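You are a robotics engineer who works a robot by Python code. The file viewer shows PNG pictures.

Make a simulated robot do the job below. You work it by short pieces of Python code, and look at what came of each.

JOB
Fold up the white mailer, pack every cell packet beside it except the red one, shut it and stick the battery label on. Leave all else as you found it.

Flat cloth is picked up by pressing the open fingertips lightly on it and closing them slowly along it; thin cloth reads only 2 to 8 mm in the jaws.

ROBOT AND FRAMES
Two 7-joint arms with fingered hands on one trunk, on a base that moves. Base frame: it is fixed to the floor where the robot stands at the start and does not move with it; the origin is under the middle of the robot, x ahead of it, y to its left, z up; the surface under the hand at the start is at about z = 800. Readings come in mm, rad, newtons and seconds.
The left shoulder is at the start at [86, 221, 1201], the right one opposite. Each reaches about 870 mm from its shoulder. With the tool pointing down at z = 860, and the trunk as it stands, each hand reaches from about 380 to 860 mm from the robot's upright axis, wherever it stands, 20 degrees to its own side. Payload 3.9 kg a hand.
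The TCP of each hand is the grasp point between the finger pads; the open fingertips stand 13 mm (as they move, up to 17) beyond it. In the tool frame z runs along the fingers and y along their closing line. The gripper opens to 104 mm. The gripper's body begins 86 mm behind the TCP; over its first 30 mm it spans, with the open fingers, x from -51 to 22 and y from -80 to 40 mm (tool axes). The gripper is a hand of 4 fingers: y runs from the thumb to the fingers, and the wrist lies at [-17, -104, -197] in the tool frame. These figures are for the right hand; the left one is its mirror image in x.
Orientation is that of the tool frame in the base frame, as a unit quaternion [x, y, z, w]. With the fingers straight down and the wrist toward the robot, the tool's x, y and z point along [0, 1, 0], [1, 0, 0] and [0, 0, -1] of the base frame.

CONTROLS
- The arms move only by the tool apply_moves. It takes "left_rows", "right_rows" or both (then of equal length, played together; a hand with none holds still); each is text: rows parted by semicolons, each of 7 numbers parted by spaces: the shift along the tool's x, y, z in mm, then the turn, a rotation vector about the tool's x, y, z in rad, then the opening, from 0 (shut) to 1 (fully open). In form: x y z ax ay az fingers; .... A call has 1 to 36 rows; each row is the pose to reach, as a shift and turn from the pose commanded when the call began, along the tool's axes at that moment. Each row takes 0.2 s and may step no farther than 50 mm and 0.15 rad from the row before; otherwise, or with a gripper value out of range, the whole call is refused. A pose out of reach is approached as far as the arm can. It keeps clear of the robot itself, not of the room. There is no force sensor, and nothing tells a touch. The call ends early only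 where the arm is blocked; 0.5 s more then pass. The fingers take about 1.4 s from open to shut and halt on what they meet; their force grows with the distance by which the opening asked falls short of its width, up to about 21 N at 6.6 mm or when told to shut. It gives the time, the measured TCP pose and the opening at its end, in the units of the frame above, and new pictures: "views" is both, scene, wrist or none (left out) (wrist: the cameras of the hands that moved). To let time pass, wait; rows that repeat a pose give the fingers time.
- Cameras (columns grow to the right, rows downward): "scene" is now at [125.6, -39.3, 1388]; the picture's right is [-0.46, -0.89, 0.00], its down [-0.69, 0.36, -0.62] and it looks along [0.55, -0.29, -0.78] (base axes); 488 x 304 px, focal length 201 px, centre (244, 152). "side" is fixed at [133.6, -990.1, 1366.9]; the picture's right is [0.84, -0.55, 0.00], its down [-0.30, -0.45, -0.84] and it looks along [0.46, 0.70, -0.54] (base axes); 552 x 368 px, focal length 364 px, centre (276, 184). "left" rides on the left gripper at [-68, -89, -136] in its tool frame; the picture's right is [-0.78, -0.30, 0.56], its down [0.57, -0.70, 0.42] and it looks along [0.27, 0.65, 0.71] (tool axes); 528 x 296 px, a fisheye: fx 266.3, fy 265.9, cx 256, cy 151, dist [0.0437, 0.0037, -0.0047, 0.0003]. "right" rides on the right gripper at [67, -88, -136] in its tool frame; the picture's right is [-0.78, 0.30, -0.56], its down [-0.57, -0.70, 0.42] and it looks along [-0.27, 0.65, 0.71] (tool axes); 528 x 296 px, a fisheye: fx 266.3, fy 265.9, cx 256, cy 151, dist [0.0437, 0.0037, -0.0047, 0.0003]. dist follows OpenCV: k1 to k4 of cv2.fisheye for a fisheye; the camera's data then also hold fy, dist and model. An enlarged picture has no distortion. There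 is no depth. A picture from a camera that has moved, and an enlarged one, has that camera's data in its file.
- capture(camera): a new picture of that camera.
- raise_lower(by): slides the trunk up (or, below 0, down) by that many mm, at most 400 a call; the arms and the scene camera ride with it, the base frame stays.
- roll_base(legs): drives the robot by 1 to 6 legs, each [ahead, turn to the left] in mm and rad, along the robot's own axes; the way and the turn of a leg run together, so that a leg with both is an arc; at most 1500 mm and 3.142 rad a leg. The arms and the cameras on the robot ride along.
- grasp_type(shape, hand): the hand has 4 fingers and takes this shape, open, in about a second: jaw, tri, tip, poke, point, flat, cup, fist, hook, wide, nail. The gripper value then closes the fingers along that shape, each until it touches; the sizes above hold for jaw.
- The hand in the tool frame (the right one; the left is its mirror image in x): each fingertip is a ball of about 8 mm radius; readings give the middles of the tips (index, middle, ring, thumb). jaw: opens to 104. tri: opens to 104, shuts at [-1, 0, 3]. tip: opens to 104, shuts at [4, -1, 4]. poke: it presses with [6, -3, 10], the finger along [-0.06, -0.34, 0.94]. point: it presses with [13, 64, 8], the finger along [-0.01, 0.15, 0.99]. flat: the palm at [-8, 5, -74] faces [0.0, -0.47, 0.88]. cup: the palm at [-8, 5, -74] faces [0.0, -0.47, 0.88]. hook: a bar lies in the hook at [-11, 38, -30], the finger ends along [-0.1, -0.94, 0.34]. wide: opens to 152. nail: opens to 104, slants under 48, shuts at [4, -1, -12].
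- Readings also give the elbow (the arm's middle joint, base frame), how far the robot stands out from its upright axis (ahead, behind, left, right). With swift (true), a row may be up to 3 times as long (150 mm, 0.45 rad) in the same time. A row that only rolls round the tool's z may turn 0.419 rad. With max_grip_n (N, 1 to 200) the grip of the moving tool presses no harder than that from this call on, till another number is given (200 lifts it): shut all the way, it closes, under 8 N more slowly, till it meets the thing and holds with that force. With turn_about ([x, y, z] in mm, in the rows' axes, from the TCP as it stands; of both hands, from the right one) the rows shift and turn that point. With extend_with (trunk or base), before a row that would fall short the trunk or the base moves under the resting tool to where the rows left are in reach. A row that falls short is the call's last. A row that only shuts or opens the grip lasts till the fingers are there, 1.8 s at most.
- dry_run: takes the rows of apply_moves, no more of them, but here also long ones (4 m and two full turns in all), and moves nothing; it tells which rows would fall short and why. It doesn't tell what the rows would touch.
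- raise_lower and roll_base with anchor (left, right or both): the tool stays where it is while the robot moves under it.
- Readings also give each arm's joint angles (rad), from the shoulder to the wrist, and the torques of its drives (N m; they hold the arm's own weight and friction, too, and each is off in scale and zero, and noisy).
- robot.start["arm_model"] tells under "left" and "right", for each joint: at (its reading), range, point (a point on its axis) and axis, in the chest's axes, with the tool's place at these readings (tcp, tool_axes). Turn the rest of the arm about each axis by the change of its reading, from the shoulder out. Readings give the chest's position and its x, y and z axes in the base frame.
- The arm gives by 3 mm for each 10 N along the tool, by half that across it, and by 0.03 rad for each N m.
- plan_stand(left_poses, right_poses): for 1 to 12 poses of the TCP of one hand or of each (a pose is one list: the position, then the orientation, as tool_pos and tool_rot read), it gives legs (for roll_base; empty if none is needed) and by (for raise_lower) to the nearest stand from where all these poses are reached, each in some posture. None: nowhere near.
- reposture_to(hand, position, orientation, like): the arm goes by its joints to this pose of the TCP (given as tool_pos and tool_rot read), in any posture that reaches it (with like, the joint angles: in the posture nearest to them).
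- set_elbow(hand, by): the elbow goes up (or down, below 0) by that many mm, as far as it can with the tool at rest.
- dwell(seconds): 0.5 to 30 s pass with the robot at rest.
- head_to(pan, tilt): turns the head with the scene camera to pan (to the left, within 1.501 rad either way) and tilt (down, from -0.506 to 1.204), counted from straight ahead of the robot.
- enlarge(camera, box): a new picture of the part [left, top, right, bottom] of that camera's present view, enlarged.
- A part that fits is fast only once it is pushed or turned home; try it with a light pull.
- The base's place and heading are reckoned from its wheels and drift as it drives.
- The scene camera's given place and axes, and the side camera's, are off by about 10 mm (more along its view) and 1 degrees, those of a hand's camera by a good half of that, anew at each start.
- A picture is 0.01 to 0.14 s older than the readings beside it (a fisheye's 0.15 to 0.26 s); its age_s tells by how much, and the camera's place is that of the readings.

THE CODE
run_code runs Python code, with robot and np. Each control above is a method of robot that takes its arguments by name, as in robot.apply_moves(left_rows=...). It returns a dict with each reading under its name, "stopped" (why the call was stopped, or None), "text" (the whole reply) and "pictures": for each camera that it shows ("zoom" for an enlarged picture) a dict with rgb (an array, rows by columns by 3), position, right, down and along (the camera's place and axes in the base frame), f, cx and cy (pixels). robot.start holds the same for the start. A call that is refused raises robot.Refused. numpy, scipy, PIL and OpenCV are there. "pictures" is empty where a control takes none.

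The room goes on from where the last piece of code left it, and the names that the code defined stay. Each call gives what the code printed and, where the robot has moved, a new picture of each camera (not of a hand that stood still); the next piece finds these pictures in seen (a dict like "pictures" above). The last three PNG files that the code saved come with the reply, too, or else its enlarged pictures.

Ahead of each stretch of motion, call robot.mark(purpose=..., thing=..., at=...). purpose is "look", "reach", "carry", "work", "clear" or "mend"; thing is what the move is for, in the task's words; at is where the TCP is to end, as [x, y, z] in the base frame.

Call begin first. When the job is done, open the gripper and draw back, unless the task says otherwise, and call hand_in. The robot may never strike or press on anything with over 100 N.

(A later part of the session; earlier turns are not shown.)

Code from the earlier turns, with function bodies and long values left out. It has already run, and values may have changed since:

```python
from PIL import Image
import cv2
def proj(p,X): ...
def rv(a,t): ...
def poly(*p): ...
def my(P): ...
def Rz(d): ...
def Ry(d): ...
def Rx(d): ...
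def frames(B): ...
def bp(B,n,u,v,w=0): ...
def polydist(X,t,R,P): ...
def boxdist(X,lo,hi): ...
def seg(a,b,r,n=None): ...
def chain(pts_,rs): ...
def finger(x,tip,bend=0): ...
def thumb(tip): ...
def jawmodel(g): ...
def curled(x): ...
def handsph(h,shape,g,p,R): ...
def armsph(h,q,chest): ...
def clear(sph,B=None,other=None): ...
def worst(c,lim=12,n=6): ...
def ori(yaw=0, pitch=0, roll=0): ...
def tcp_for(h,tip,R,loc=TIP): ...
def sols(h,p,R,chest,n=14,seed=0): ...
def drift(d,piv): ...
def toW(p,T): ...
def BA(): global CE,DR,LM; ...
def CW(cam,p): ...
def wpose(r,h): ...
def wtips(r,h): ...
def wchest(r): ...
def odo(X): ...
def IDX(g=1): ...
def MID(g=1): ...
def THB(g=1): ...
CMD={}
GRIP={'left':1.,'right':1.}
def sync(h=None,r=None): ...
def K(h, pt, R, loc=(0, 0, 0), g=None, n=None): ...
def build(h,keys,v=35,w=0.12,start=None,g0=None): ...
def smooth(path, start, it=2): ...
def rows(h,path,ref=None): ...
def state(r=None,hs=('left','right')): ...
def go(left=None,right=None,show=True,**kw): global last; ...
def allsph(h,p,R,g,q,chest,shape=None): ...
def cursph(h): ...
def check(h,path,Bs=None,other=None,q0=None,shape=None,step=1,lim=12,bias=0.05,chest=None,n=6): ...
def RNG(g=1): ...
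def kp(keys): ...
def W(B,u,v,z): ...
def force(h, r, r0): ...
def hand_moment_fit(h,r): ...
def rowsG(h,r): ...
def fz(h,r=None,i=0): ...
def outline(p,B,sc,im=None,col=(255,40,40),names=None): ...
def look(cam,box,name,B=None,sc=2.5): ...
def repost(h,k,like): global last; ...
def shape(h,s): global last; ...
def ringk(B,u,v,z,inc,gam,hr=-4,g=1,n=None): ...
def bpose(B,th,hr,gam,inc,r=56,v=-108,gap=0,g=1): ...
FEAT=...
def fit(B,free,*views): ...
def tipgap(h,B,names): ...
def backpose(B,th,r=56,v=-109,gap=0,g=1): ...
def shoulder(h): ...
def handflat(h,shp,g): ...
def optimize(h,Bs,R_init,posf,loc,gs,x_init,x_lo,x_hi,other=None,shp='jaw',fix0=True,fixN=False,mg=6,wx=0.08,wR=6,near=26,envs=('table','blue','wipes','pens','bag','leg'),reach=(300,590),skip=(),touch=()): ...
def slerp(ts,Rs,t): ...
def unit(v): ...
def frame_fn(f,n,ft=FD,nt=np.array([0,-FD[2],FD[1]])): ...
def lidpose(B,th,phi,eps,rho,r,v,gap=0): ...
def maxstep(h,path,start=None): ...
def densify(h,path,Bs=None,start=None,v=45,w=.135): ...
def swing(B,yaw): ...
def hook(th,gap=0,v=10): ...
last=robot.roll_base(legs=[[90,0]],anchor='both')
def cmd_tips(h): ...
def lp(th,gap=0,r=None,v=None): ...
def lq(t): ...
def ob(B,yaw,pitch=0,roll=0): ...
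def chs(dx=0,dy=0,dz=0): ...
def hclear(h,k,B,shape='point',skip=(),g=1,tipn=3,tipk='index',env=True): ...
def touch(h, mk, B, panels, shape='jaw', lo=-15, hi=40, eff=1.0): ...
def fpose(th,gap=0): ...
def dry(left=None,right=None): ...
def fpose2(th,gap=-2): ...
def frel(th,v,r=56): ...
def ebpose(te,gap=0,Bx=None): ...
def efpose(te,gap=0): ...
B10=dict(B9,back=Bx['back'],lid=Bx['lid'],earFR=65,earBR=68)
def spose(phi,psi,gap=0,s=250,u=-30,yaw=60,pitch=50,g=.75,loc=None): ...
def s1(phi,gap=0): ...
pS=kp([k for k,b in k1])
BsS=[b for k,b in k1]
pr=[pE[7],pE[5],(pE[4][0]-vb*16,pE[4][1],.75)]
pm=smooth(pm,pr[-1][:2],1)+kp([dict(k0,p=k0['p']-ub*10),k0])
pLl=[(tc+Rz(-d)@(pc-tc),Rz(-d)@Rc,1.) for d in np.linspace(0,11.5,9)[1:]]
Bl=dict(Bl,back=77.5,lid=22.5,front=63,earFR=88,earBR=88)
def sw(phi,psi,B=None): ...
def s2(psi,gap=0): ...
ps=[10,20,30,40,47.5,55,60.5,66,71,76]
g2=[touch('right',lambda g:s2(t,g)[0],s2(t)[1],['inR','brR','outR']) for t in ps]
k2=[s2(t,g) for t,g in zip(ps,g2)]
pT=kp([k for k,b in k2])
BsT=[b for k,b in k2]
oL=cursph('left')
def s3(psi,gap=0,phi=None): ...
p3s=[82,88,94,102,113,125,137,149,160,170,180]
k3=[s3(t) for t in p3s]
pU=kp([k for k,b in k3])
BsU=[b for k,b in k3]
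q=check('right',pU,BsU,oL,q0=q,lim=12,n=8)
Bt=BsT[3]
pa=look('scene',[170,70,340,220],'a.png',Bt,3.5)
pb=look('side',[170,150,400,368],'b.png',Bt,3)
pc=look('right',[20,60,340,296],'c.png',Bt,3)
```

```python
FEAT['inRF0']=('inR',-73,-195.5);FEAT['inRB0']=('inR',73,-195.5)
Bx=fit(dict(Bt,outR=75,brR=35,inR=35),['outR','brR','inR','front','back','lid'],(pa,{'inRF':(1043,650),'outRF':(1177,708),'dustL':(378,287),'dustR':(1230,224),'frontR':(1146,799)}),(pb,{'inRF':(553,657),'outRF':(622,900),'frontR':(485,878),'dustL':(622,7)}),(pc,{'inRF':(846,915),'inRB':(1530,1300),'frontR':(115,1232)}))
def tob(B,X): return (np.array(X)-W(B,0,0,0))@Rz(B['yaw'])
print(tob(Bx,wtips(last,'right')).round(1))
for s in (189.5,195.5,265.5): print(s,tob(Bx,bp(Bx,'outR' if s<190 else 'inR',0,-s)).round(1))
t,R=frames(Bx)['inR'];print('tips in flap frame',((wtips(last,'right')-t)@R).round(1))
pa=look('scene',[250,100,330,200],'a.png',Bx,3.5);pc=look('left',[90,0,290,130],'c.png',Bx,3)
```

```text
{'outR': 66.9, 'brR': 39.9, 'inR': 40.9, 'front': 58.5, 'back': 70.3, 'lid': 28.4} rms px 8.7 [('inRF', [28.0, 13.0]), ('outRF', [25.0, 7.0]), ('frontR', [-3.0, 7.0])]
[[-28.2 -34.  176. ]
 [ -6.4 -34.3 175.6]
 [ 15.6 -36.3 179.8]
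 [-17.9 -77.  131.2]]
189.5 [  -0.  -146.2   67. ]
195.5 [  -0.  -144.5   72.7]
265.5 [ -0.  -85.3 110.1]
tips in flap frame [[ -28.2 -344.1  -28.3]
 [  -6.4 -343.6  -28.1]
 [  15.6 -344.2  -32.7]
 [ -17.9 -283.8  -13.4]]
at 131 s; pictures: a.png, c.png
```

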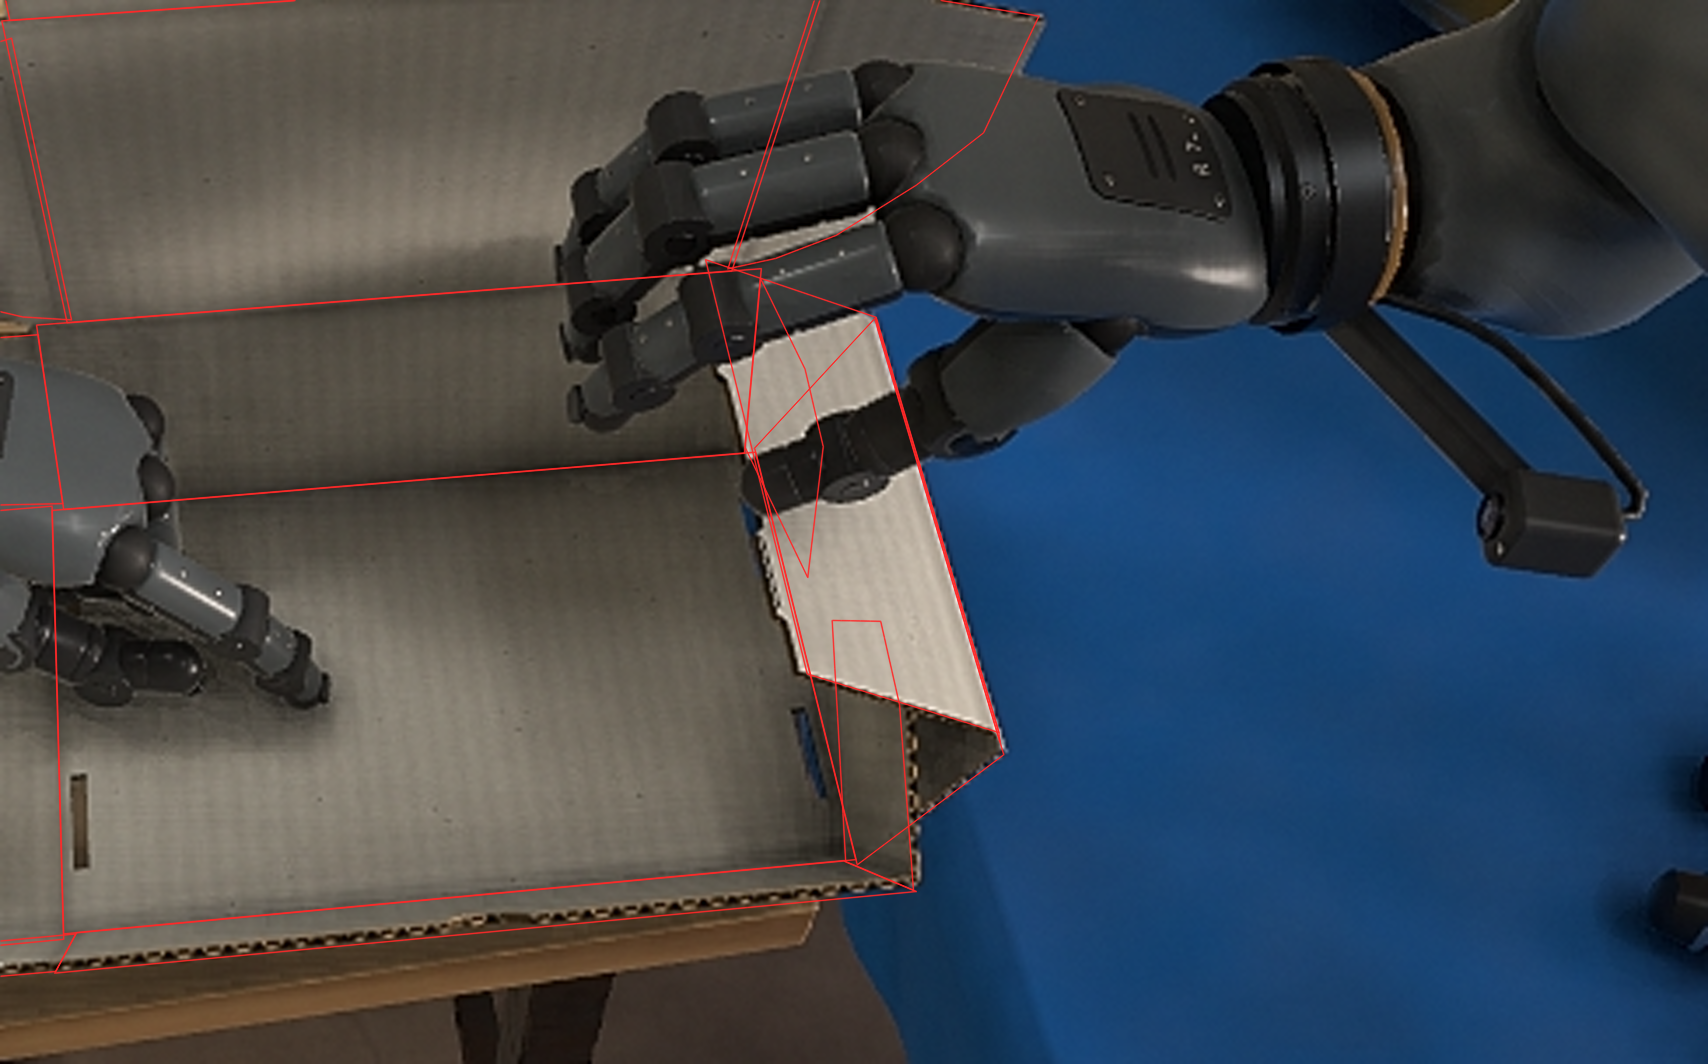

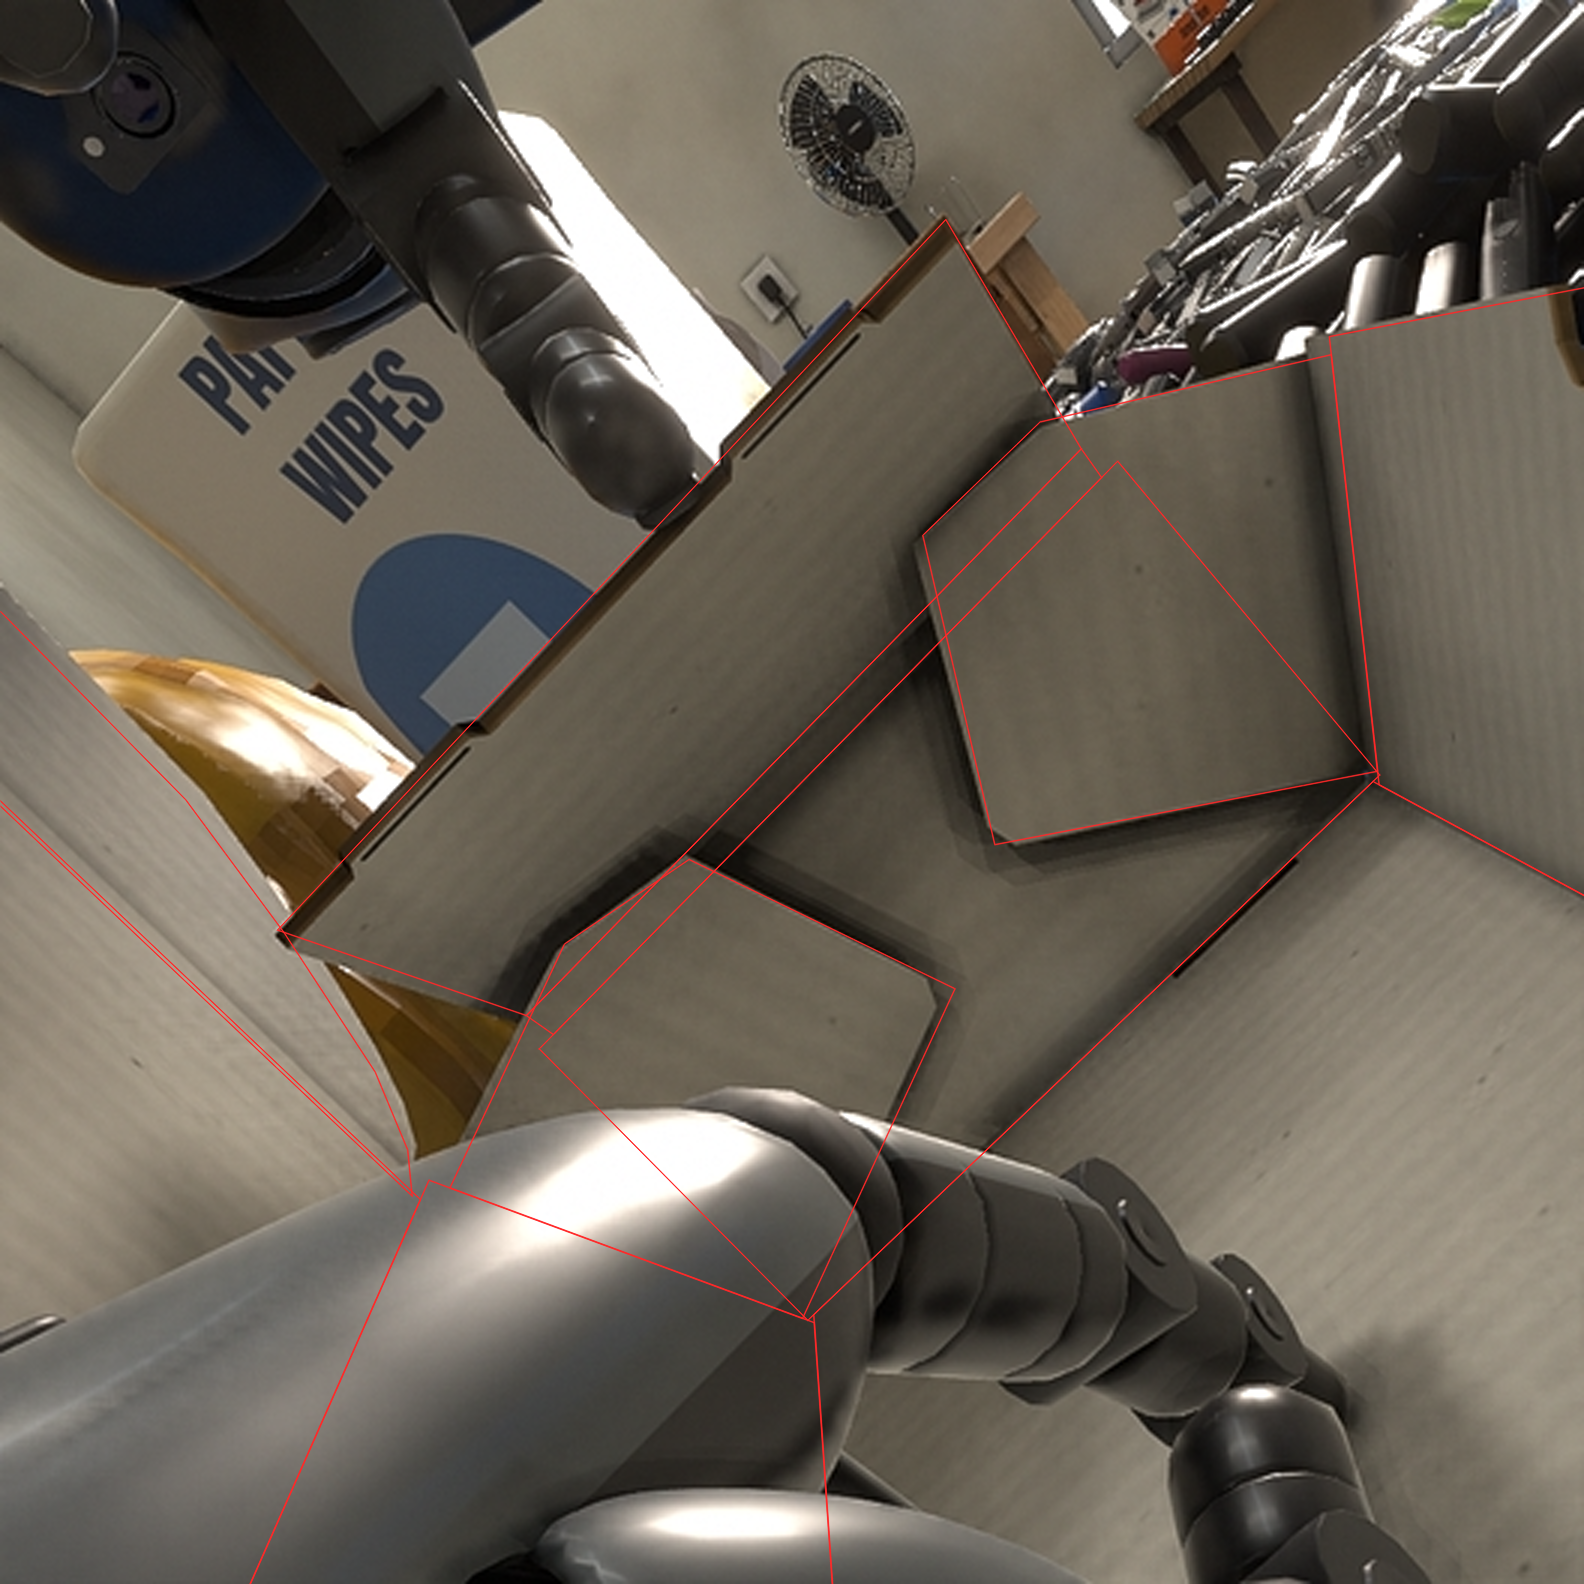

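```python
r=robot.capture(camera='side');print([k for k in r])
if 'right_fingertips' in r:
    last=r;state()
    print(tob(Bx,wtips(last,'right')).round(1))
def drawhand(p,name,B,hs=('right',)):
    im=np.array(Image.open(name)).copy()
    for h in hs:
        for X in wtips(last,h):
            uv=proj(p,X)[0]*p['sc'];d=(X-p['position'])@np.array(p['along']);cv2.circle(im,tuple(int(a) for a in uv),int(8*p['f']*p['sc']/d),(0,255,0),1)
    Image.fromarray(im).save(name)
pa=look('scene',[250,100,330,200],'a.png',Bx,3.5);pc=look('left',[90,0,290,130],'c.png',Bx,3);pb=look('side',[200,220,320,350],'b.png',Bx,3)
for p,n in ((pa,'a.png'),(pb,'b.png'),(pc,'c.png')): drawhand(p,n,Bx)
```

```text
['stopped', 'text', 'taken', 'pictures']
at 131 s; pictures: a.png, b.png, c.png
```

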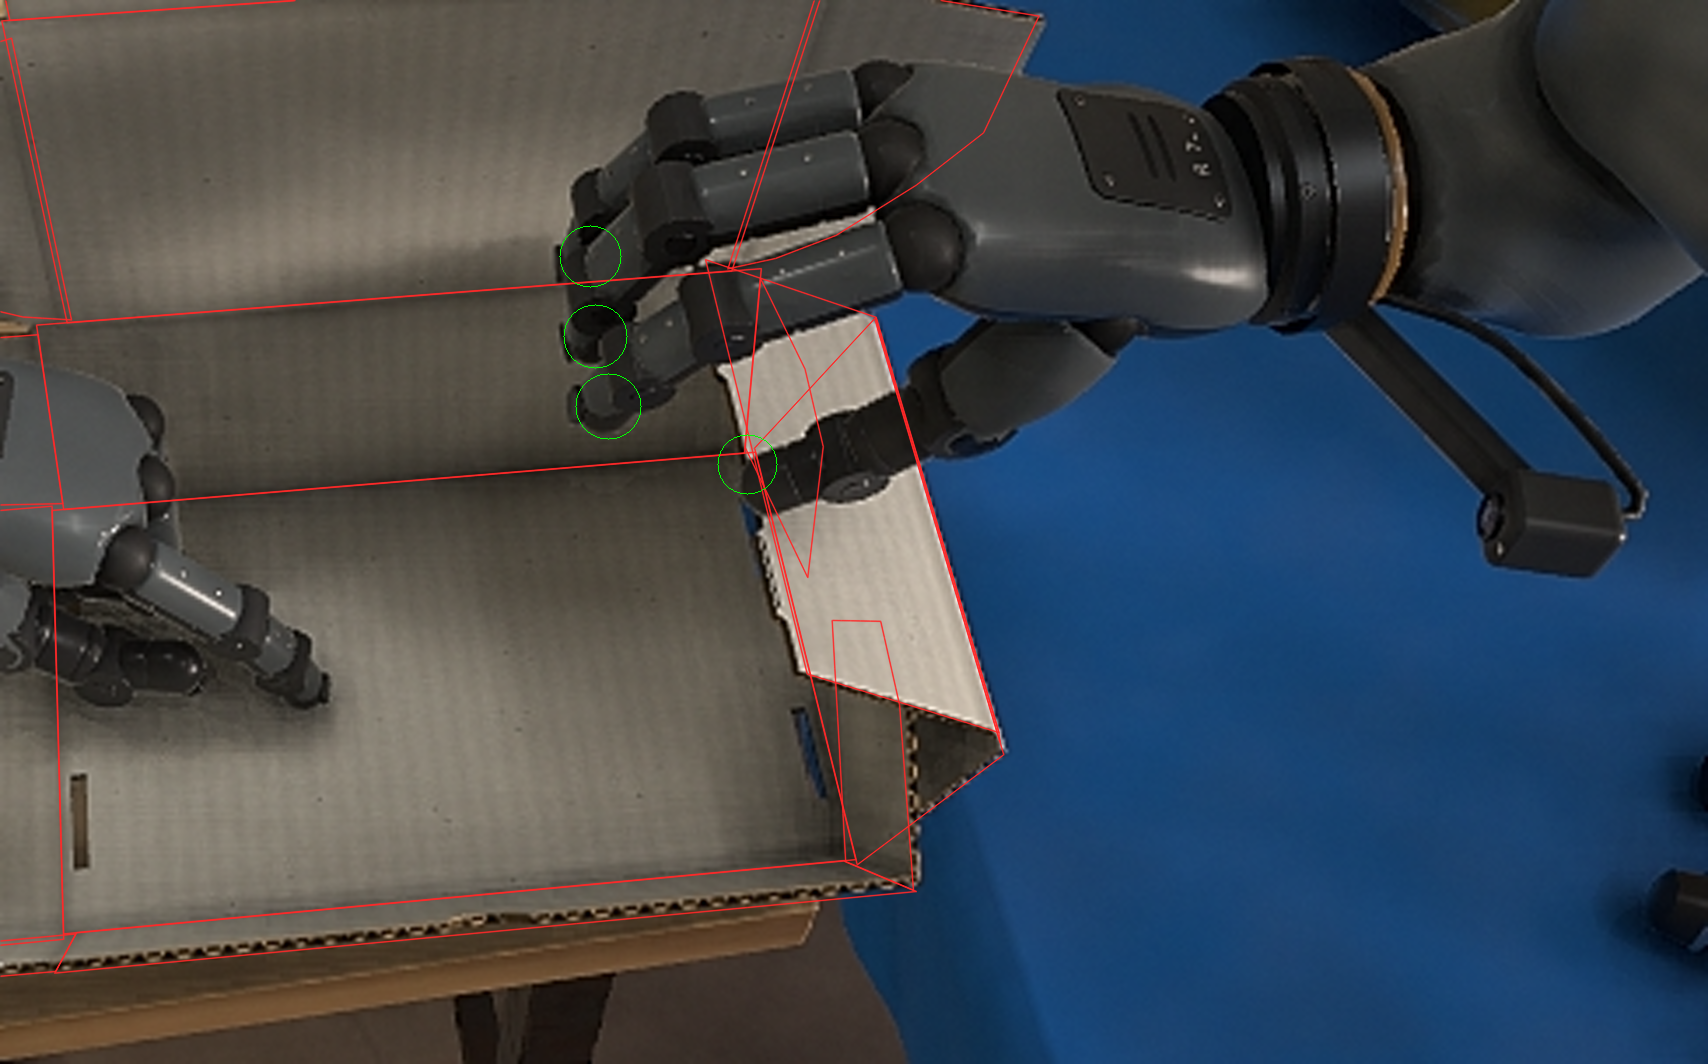

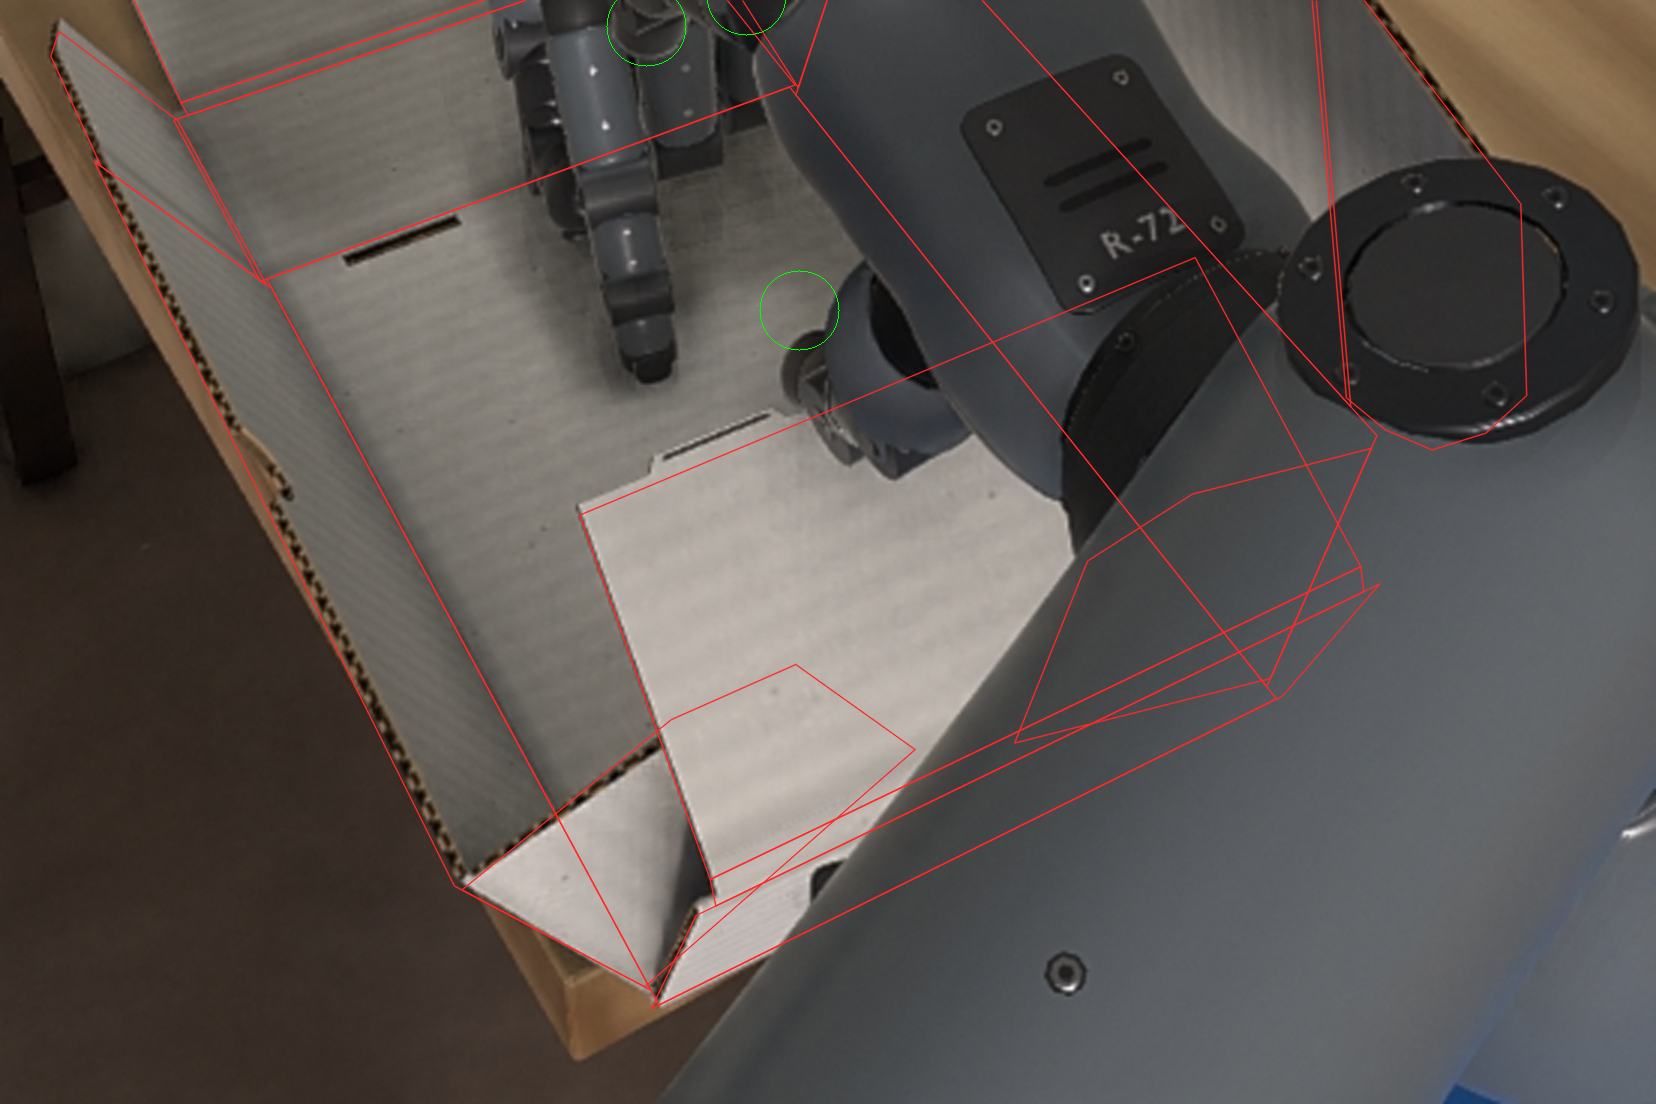

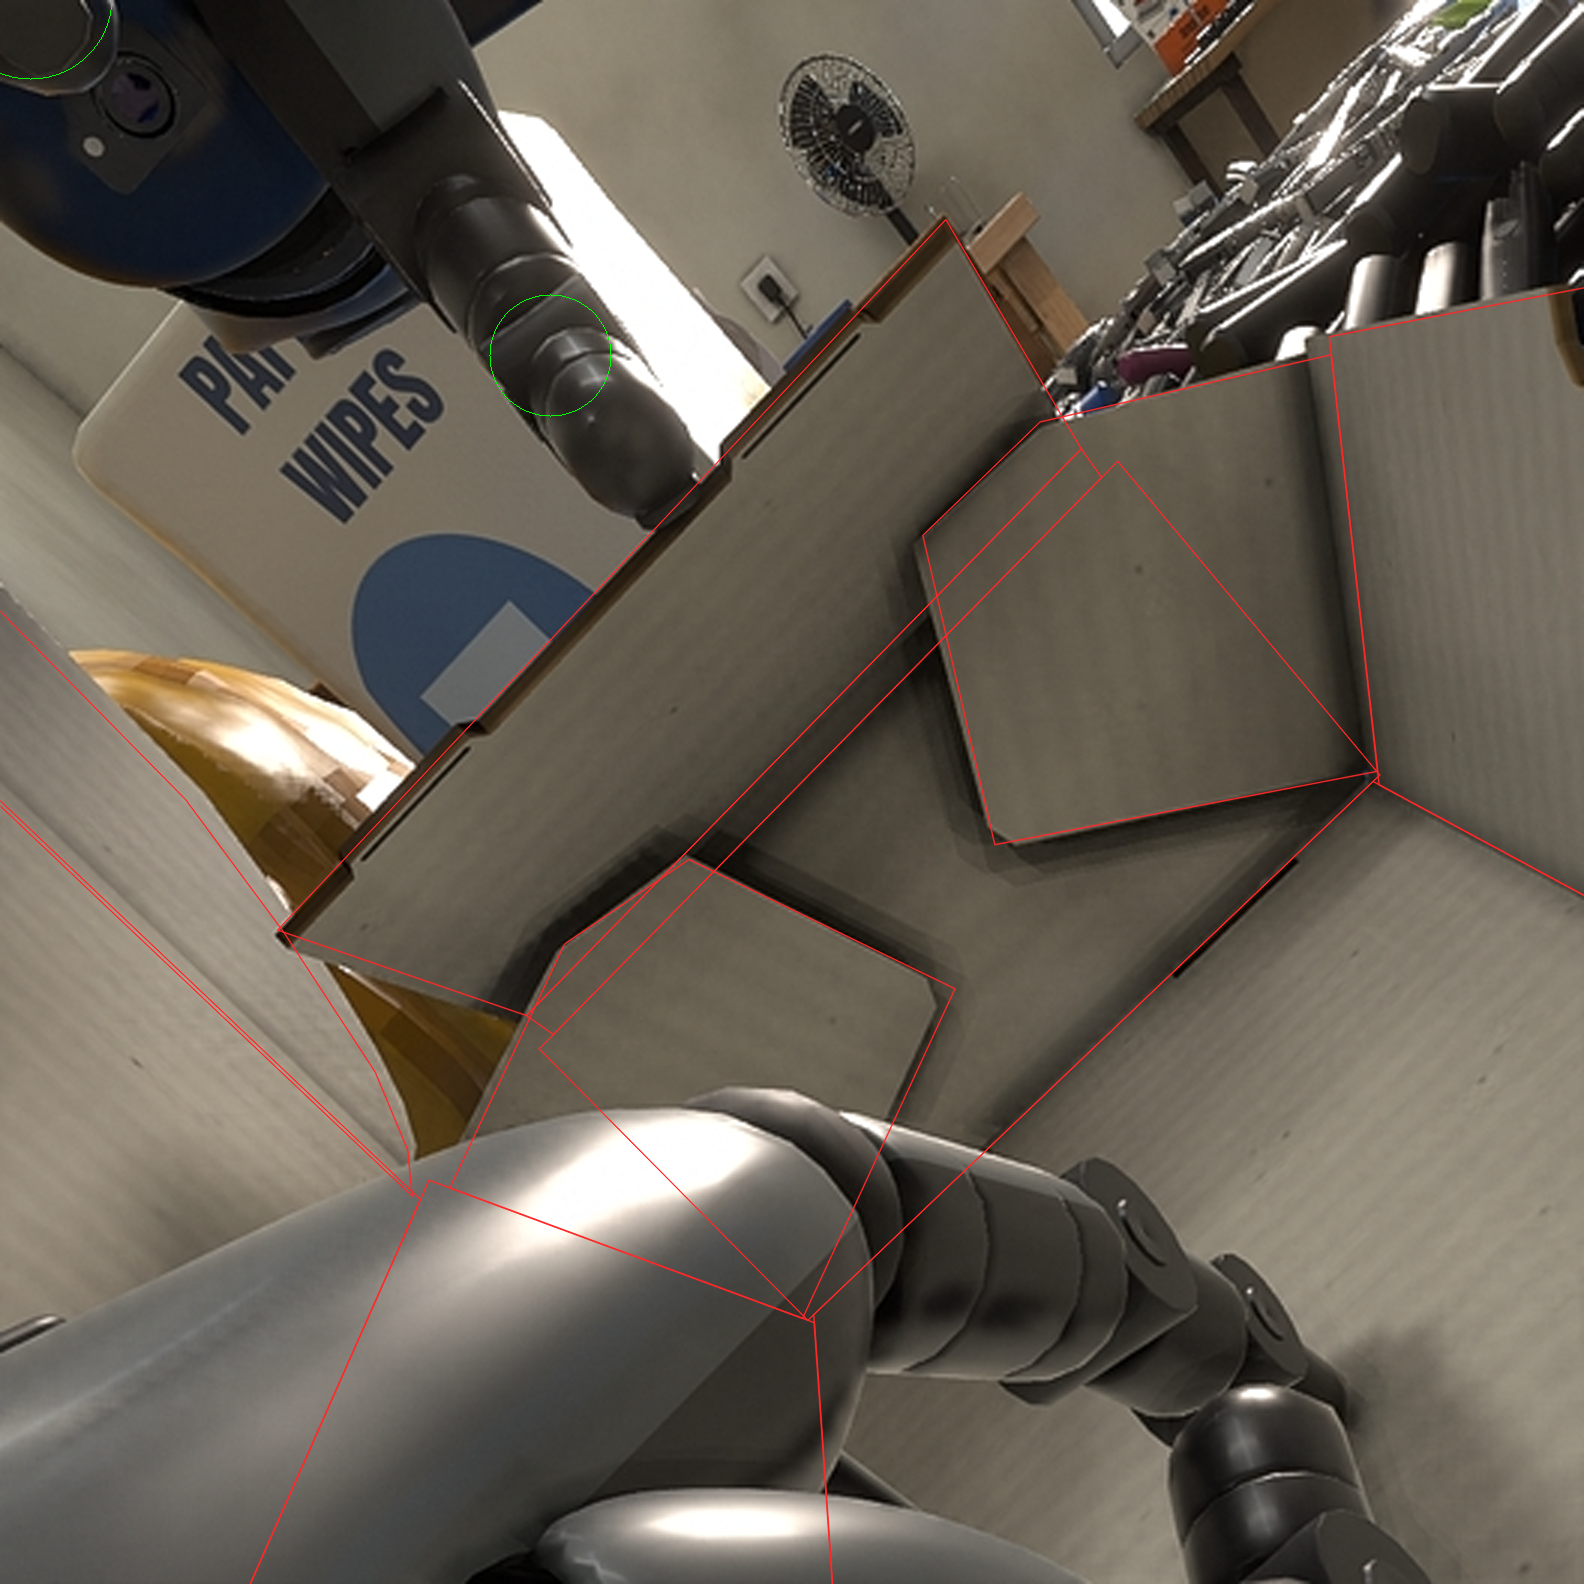

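```python
B11=dict(Bx,front=60)
t,R=frames(B11)['inR'];pc_,Rc_=CMD['right'];th=pc_+Rc_@THB(GRIP['right']);f0=(th-t)@R;print('thumb cmd in flap frame',f0.round(1))
TH0=np.array([-1,-3.,1.7])
def thl(g): return THB(g) if g>.1 else THB(.1)*g/.1+TH0*(1-g/.1)
ks=[]
for ds,w,pitch,g in ((7,f0[2],47,.38),(14,f0[2],45,.24),(20,f0[2],42,.1),(25,f0[2]-1,39,0),(27,f0[2]-1,37,0)):
    ks.append(K('right',t+R@np.array([-13,f0[1]+ds,w]),ob(B10,90,pitch),thl(g),g=g,n=1))
p=kp(ks)
for k in ks: print([( (k['p']+k['R']@l-t)@R).round(1).tolist() for l in (MID(k['g']),thl(k['g']))])
print(maxstep('right',p))
if dry(right=p):
    robot.mark(purpose='work',thing='right side wall of the white mailer',at=odo(p[-1][0]))
    go(right=p)
    pa=look('scene',[250,100,330,200],'a.png',B11,3.5);pc=look('left',[90,0,290,130],'c.png',B11,3);pb=look('side',[200,220,320,350],'b.png',B11,3)
    for p_,n in ((pa,'a.png'),(pb,'b.png'),(pc,'c.png')): drawhand(p_,n,B11)
    print(tob(B11,wtips(last,'right')).round(1))
```

```text
thumb cmd in flap frame [ -15.  -273.6  -11.6]
[[-2.0, -320.8, -23.9], [-13.0, -266.6, -11.6]]
[[-2.0, -300.1, -19.0], [-13.0, -259.6, -11.6]]
[[-2.0, -280.3, -14.7], [-13.0, -253.6, -11.6]]
[[-3.0, -259.8, -11.9], [-13.0, -248.6, -12.6]]
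[[-3.0, -257.8, -11.5], [-13.0, -246.6, -12.6]]
(15.4, 0.052)
dry: every row is in reach
right tcp [ 344.5 -639.4  915.6] err [-0.2  1.4  1.8] rot err [ 0.1  0.1 -0.3] w 2.0 q [ 0.    1.04 -0.08  1.9   2.28 -1.23 -1.35] el [6.6, -901.7, 1047.0] 
   tips [[337.5, -630.8, 914.6], [356.1, -632.4, 917.3], [374.7, -636.3, 918.5], [342.8, -646.0, 908.1]] loc [[7.6, 5.8, 5.7], [-11.1, 7.2, 3.3], [-29.9, 5.9, 0.8], [1.3, -9.9, 1.9]] tau [6.35, 9.03, 6.59, 4.89, 0.43, 0.23, 0.07]
chest z 1192.7 clock 132.9 stopped None
[[ -21.9  -97.1  114.6]
 [  -3.2  -97.5  117.3]
 [  15.6 -100.2  118.5]
 [ -15.6 -111.9  108.1]]
at 133 s; pictures: scene, right, side, a.png, b.png, c.png
```

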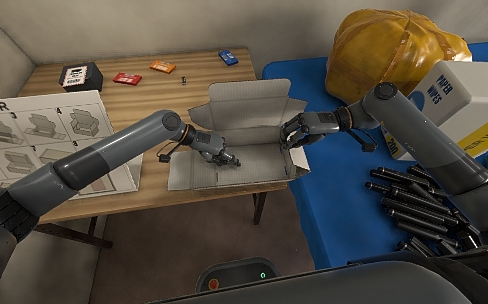

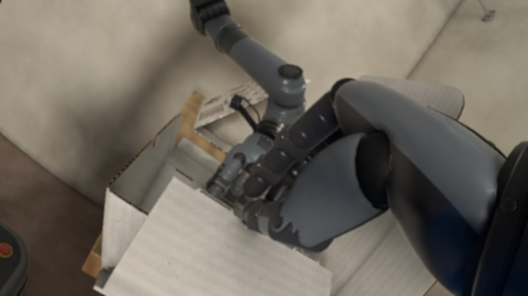

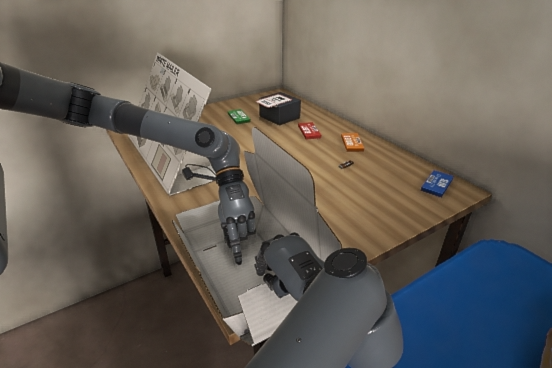

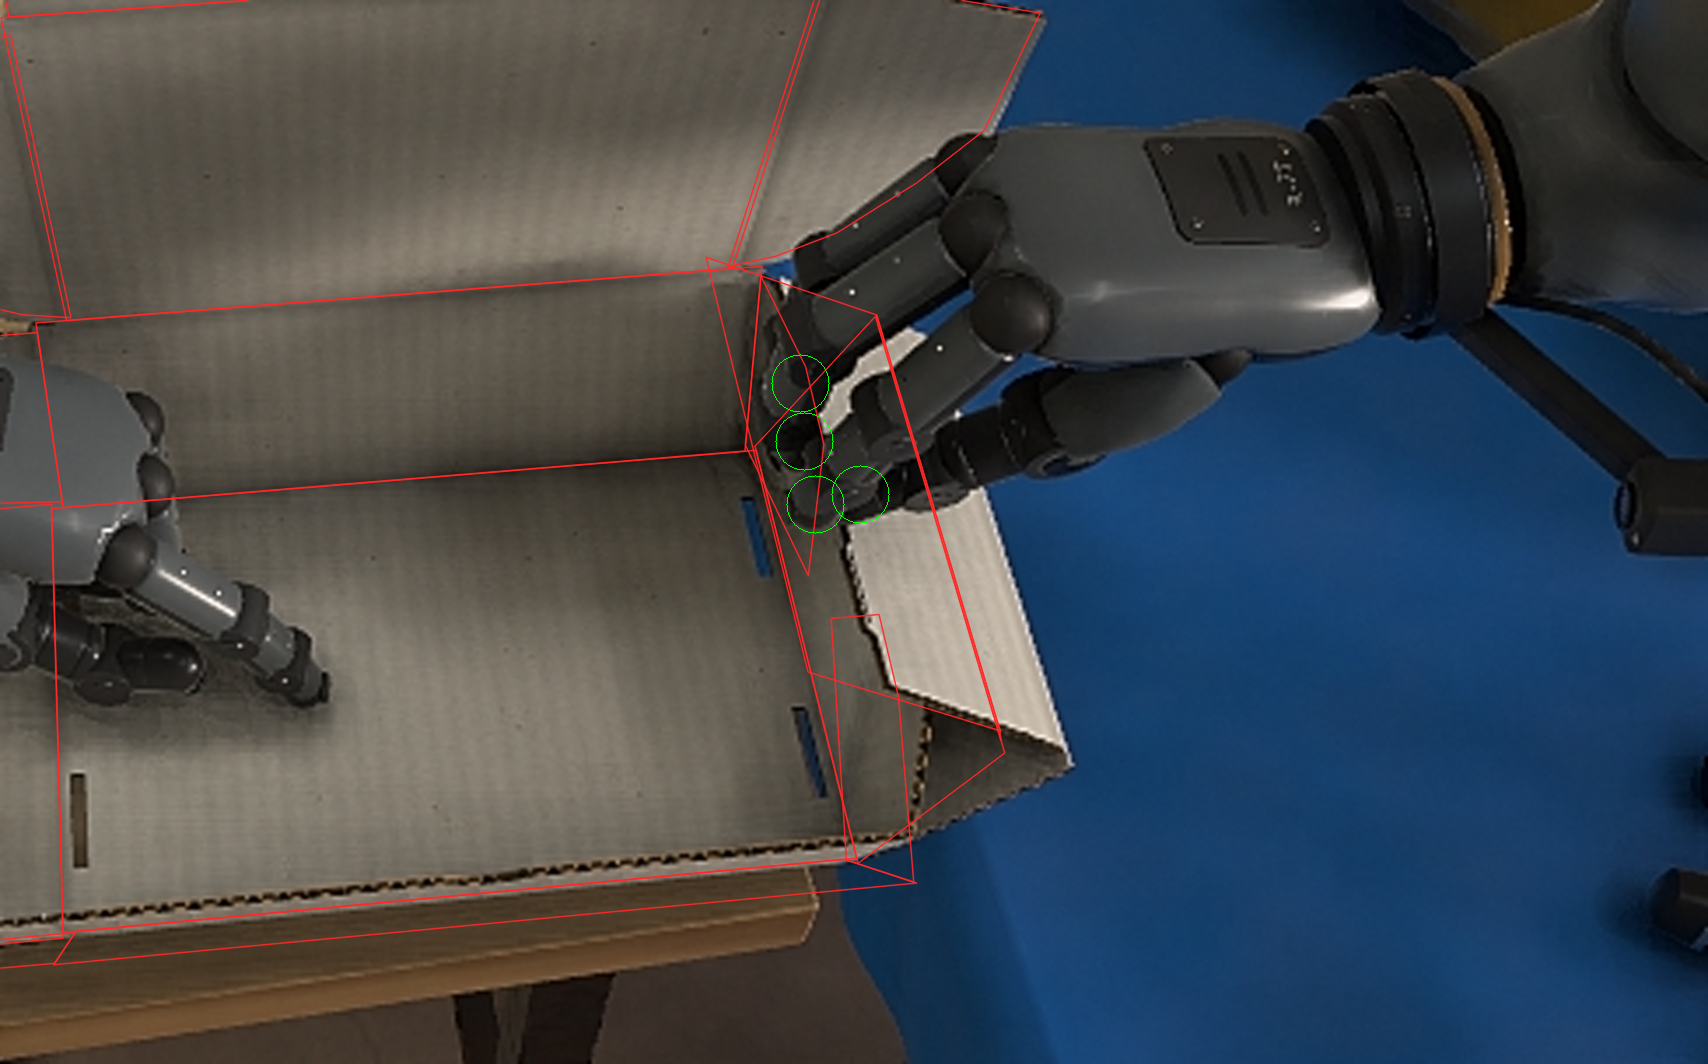

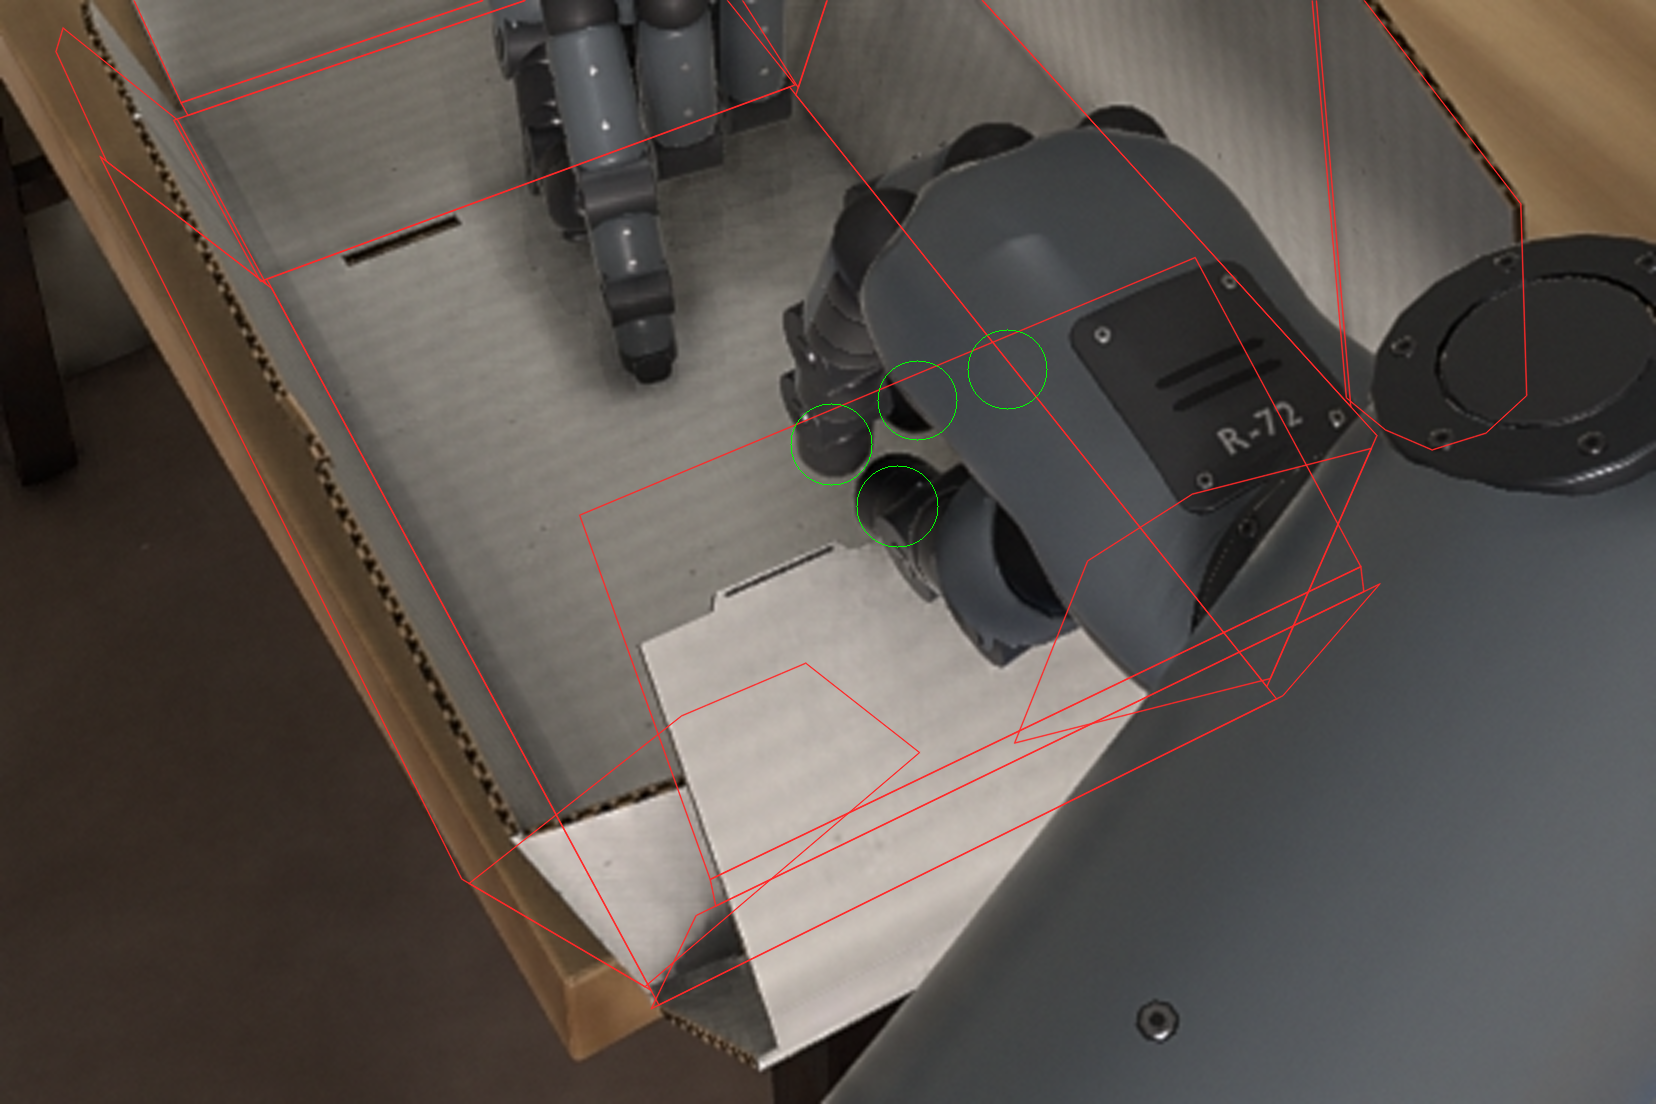

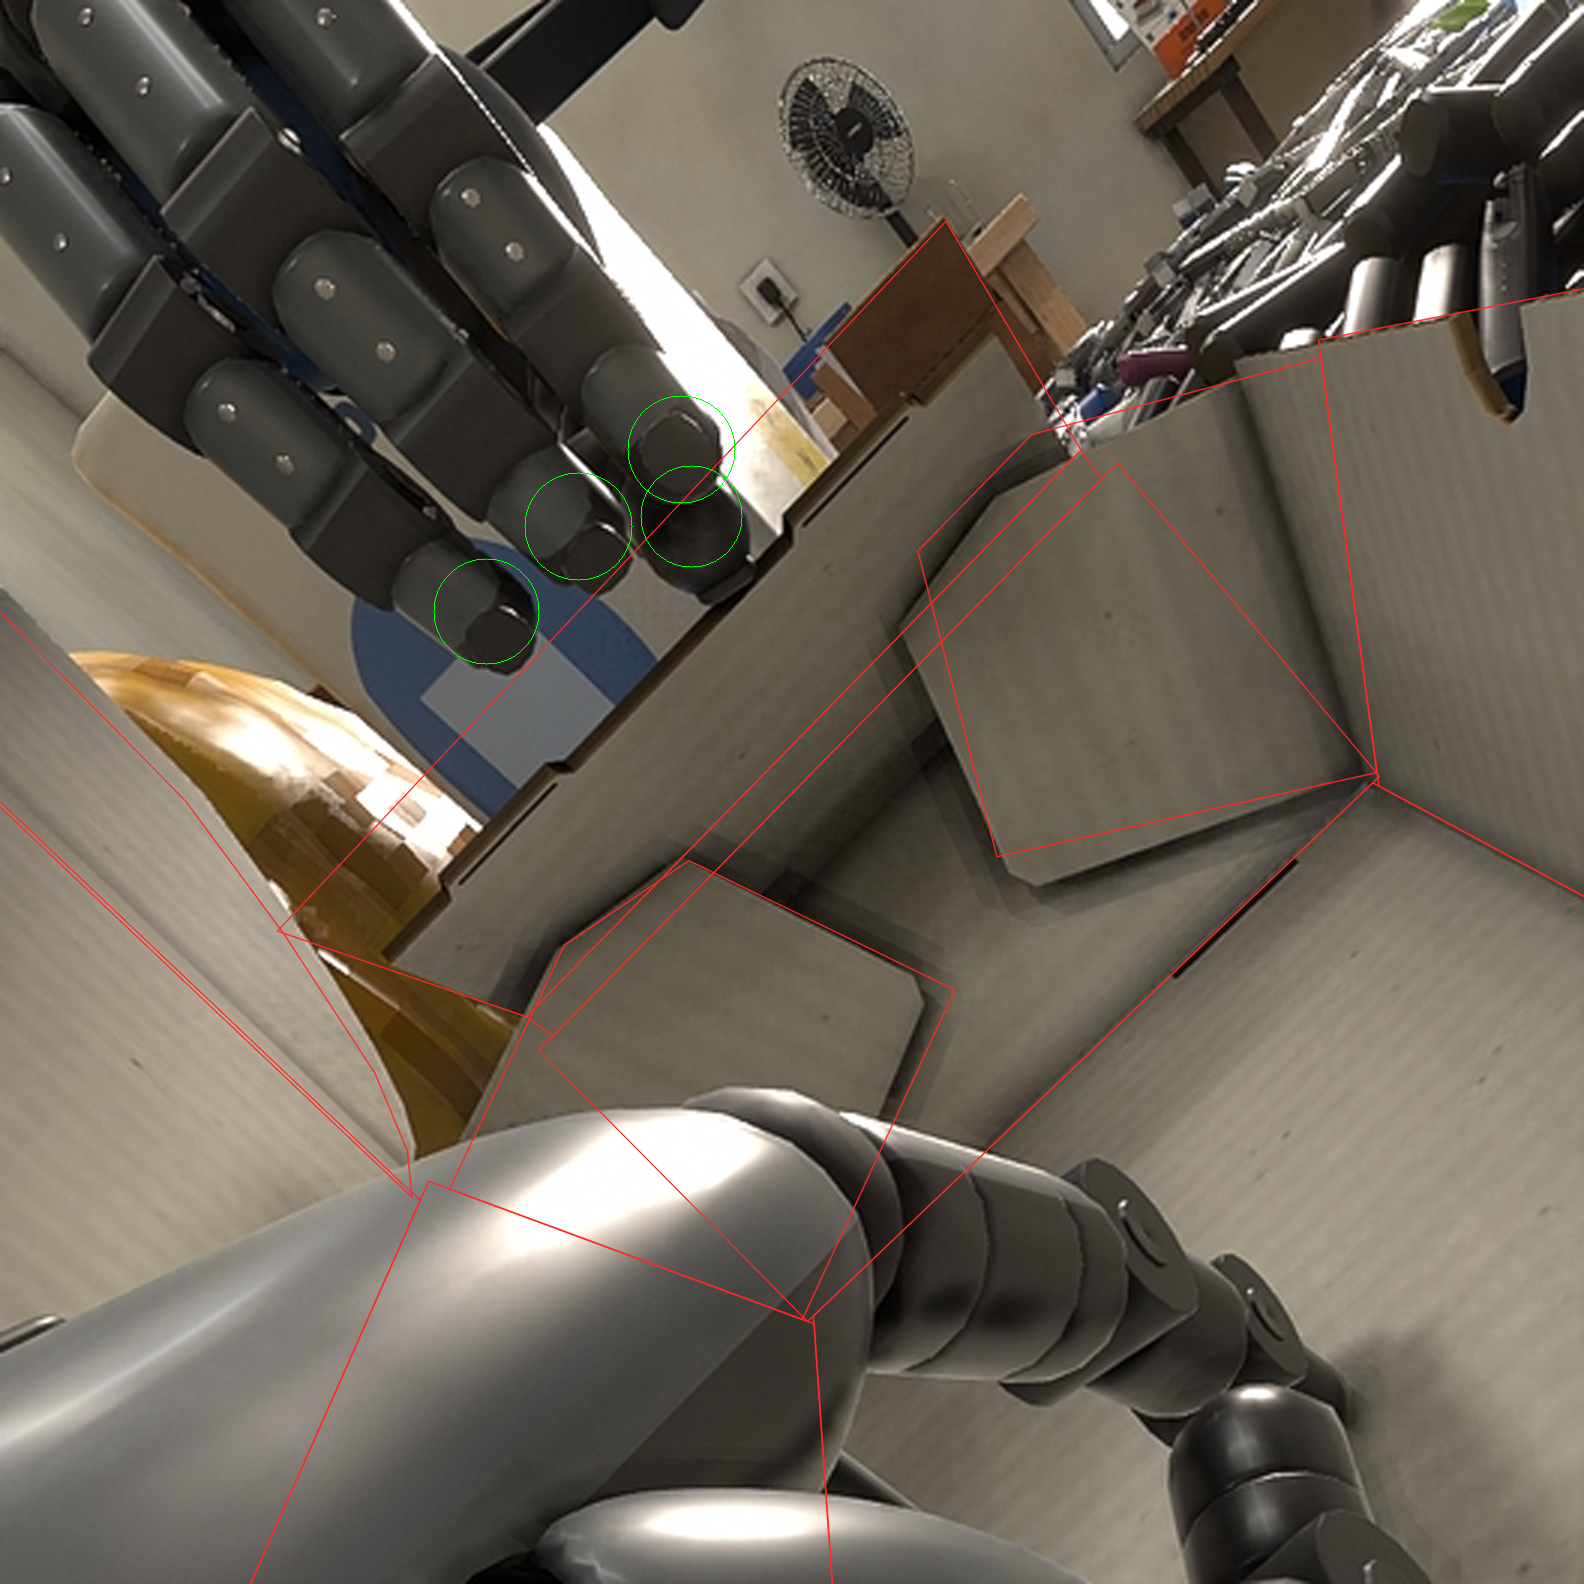

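```python
Bx=fit(dict(B11,outR=48,brR=50,inR=50,front=72),['outR','brR','inR','front','earFR','earBR'],(pa,{'inRF':(888,686),'outRF':(1072,767),'frontR':(912,838)}),(pb,{'inRF':(642,645),'outRF':(760,1066),'frontR':(512,838)}),(pc,{'inRF':(995,322),'inRB':(385,955),'earFR':(900,626),'earFR2':(995,496),'earBR':(692,860),'earBR2':(563,944)}))
for s in (189.5,195.5,265.5): print(s,tob(Bx,bp(Bx,'outR' if s<190 else 'inR',0,-s)).round(1))
t,R=frames(Bx)['inR'];print('tips in flap frame',((wtips(last,'right')-t)@R).round(1))
for k in ('earFR','earFR2','earBR','earBR2'):
    X=bp(Bx,*FEAT[k]);print(k,tob(Bx,X).round(1),((X-t)@R).round(1))
pd=look('right',[60,120,380,296],'a.png',Bx,3);drawhand(pd,'a.png',Bx)
```

```text
{'outR': 44.1, 'brR': 90.7, 'inR': 7.8, 'front': 68.1, 'earFR': 92.8, 'earBR': 88.0} rms px 3.7 [('frontR', [-1.0, 10.0]), ('earBR', [-9.0, -1.0])]
189.5 [   0.  -169.4   51. ]
195.5 [   0.  -165.2   55.3]
265.5 [   0.  -109.6   97.8]
tips in flap frame [[ -21.9 -285.6   -5.7]
 [  -3.2 -286.9   -8.1]
 [  15.6 -285.5  -10.7]
 [ -15.6 -269.9   -9.6]]
earFR [ -28.2 -111.    77.2] [ -28.2 -251.9   15.5]
earFR2 [ -53.6 -112.1   80. ] [ -53.6 -252.7   12.7]
earBR [  25.3 -117.    75.4] [  25.3 -246.    13.3]
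earBR2 [  50.5 -116.2   79.1] [  50.5 -248.9   10.9]
at 133 s; pictures: a.png
```

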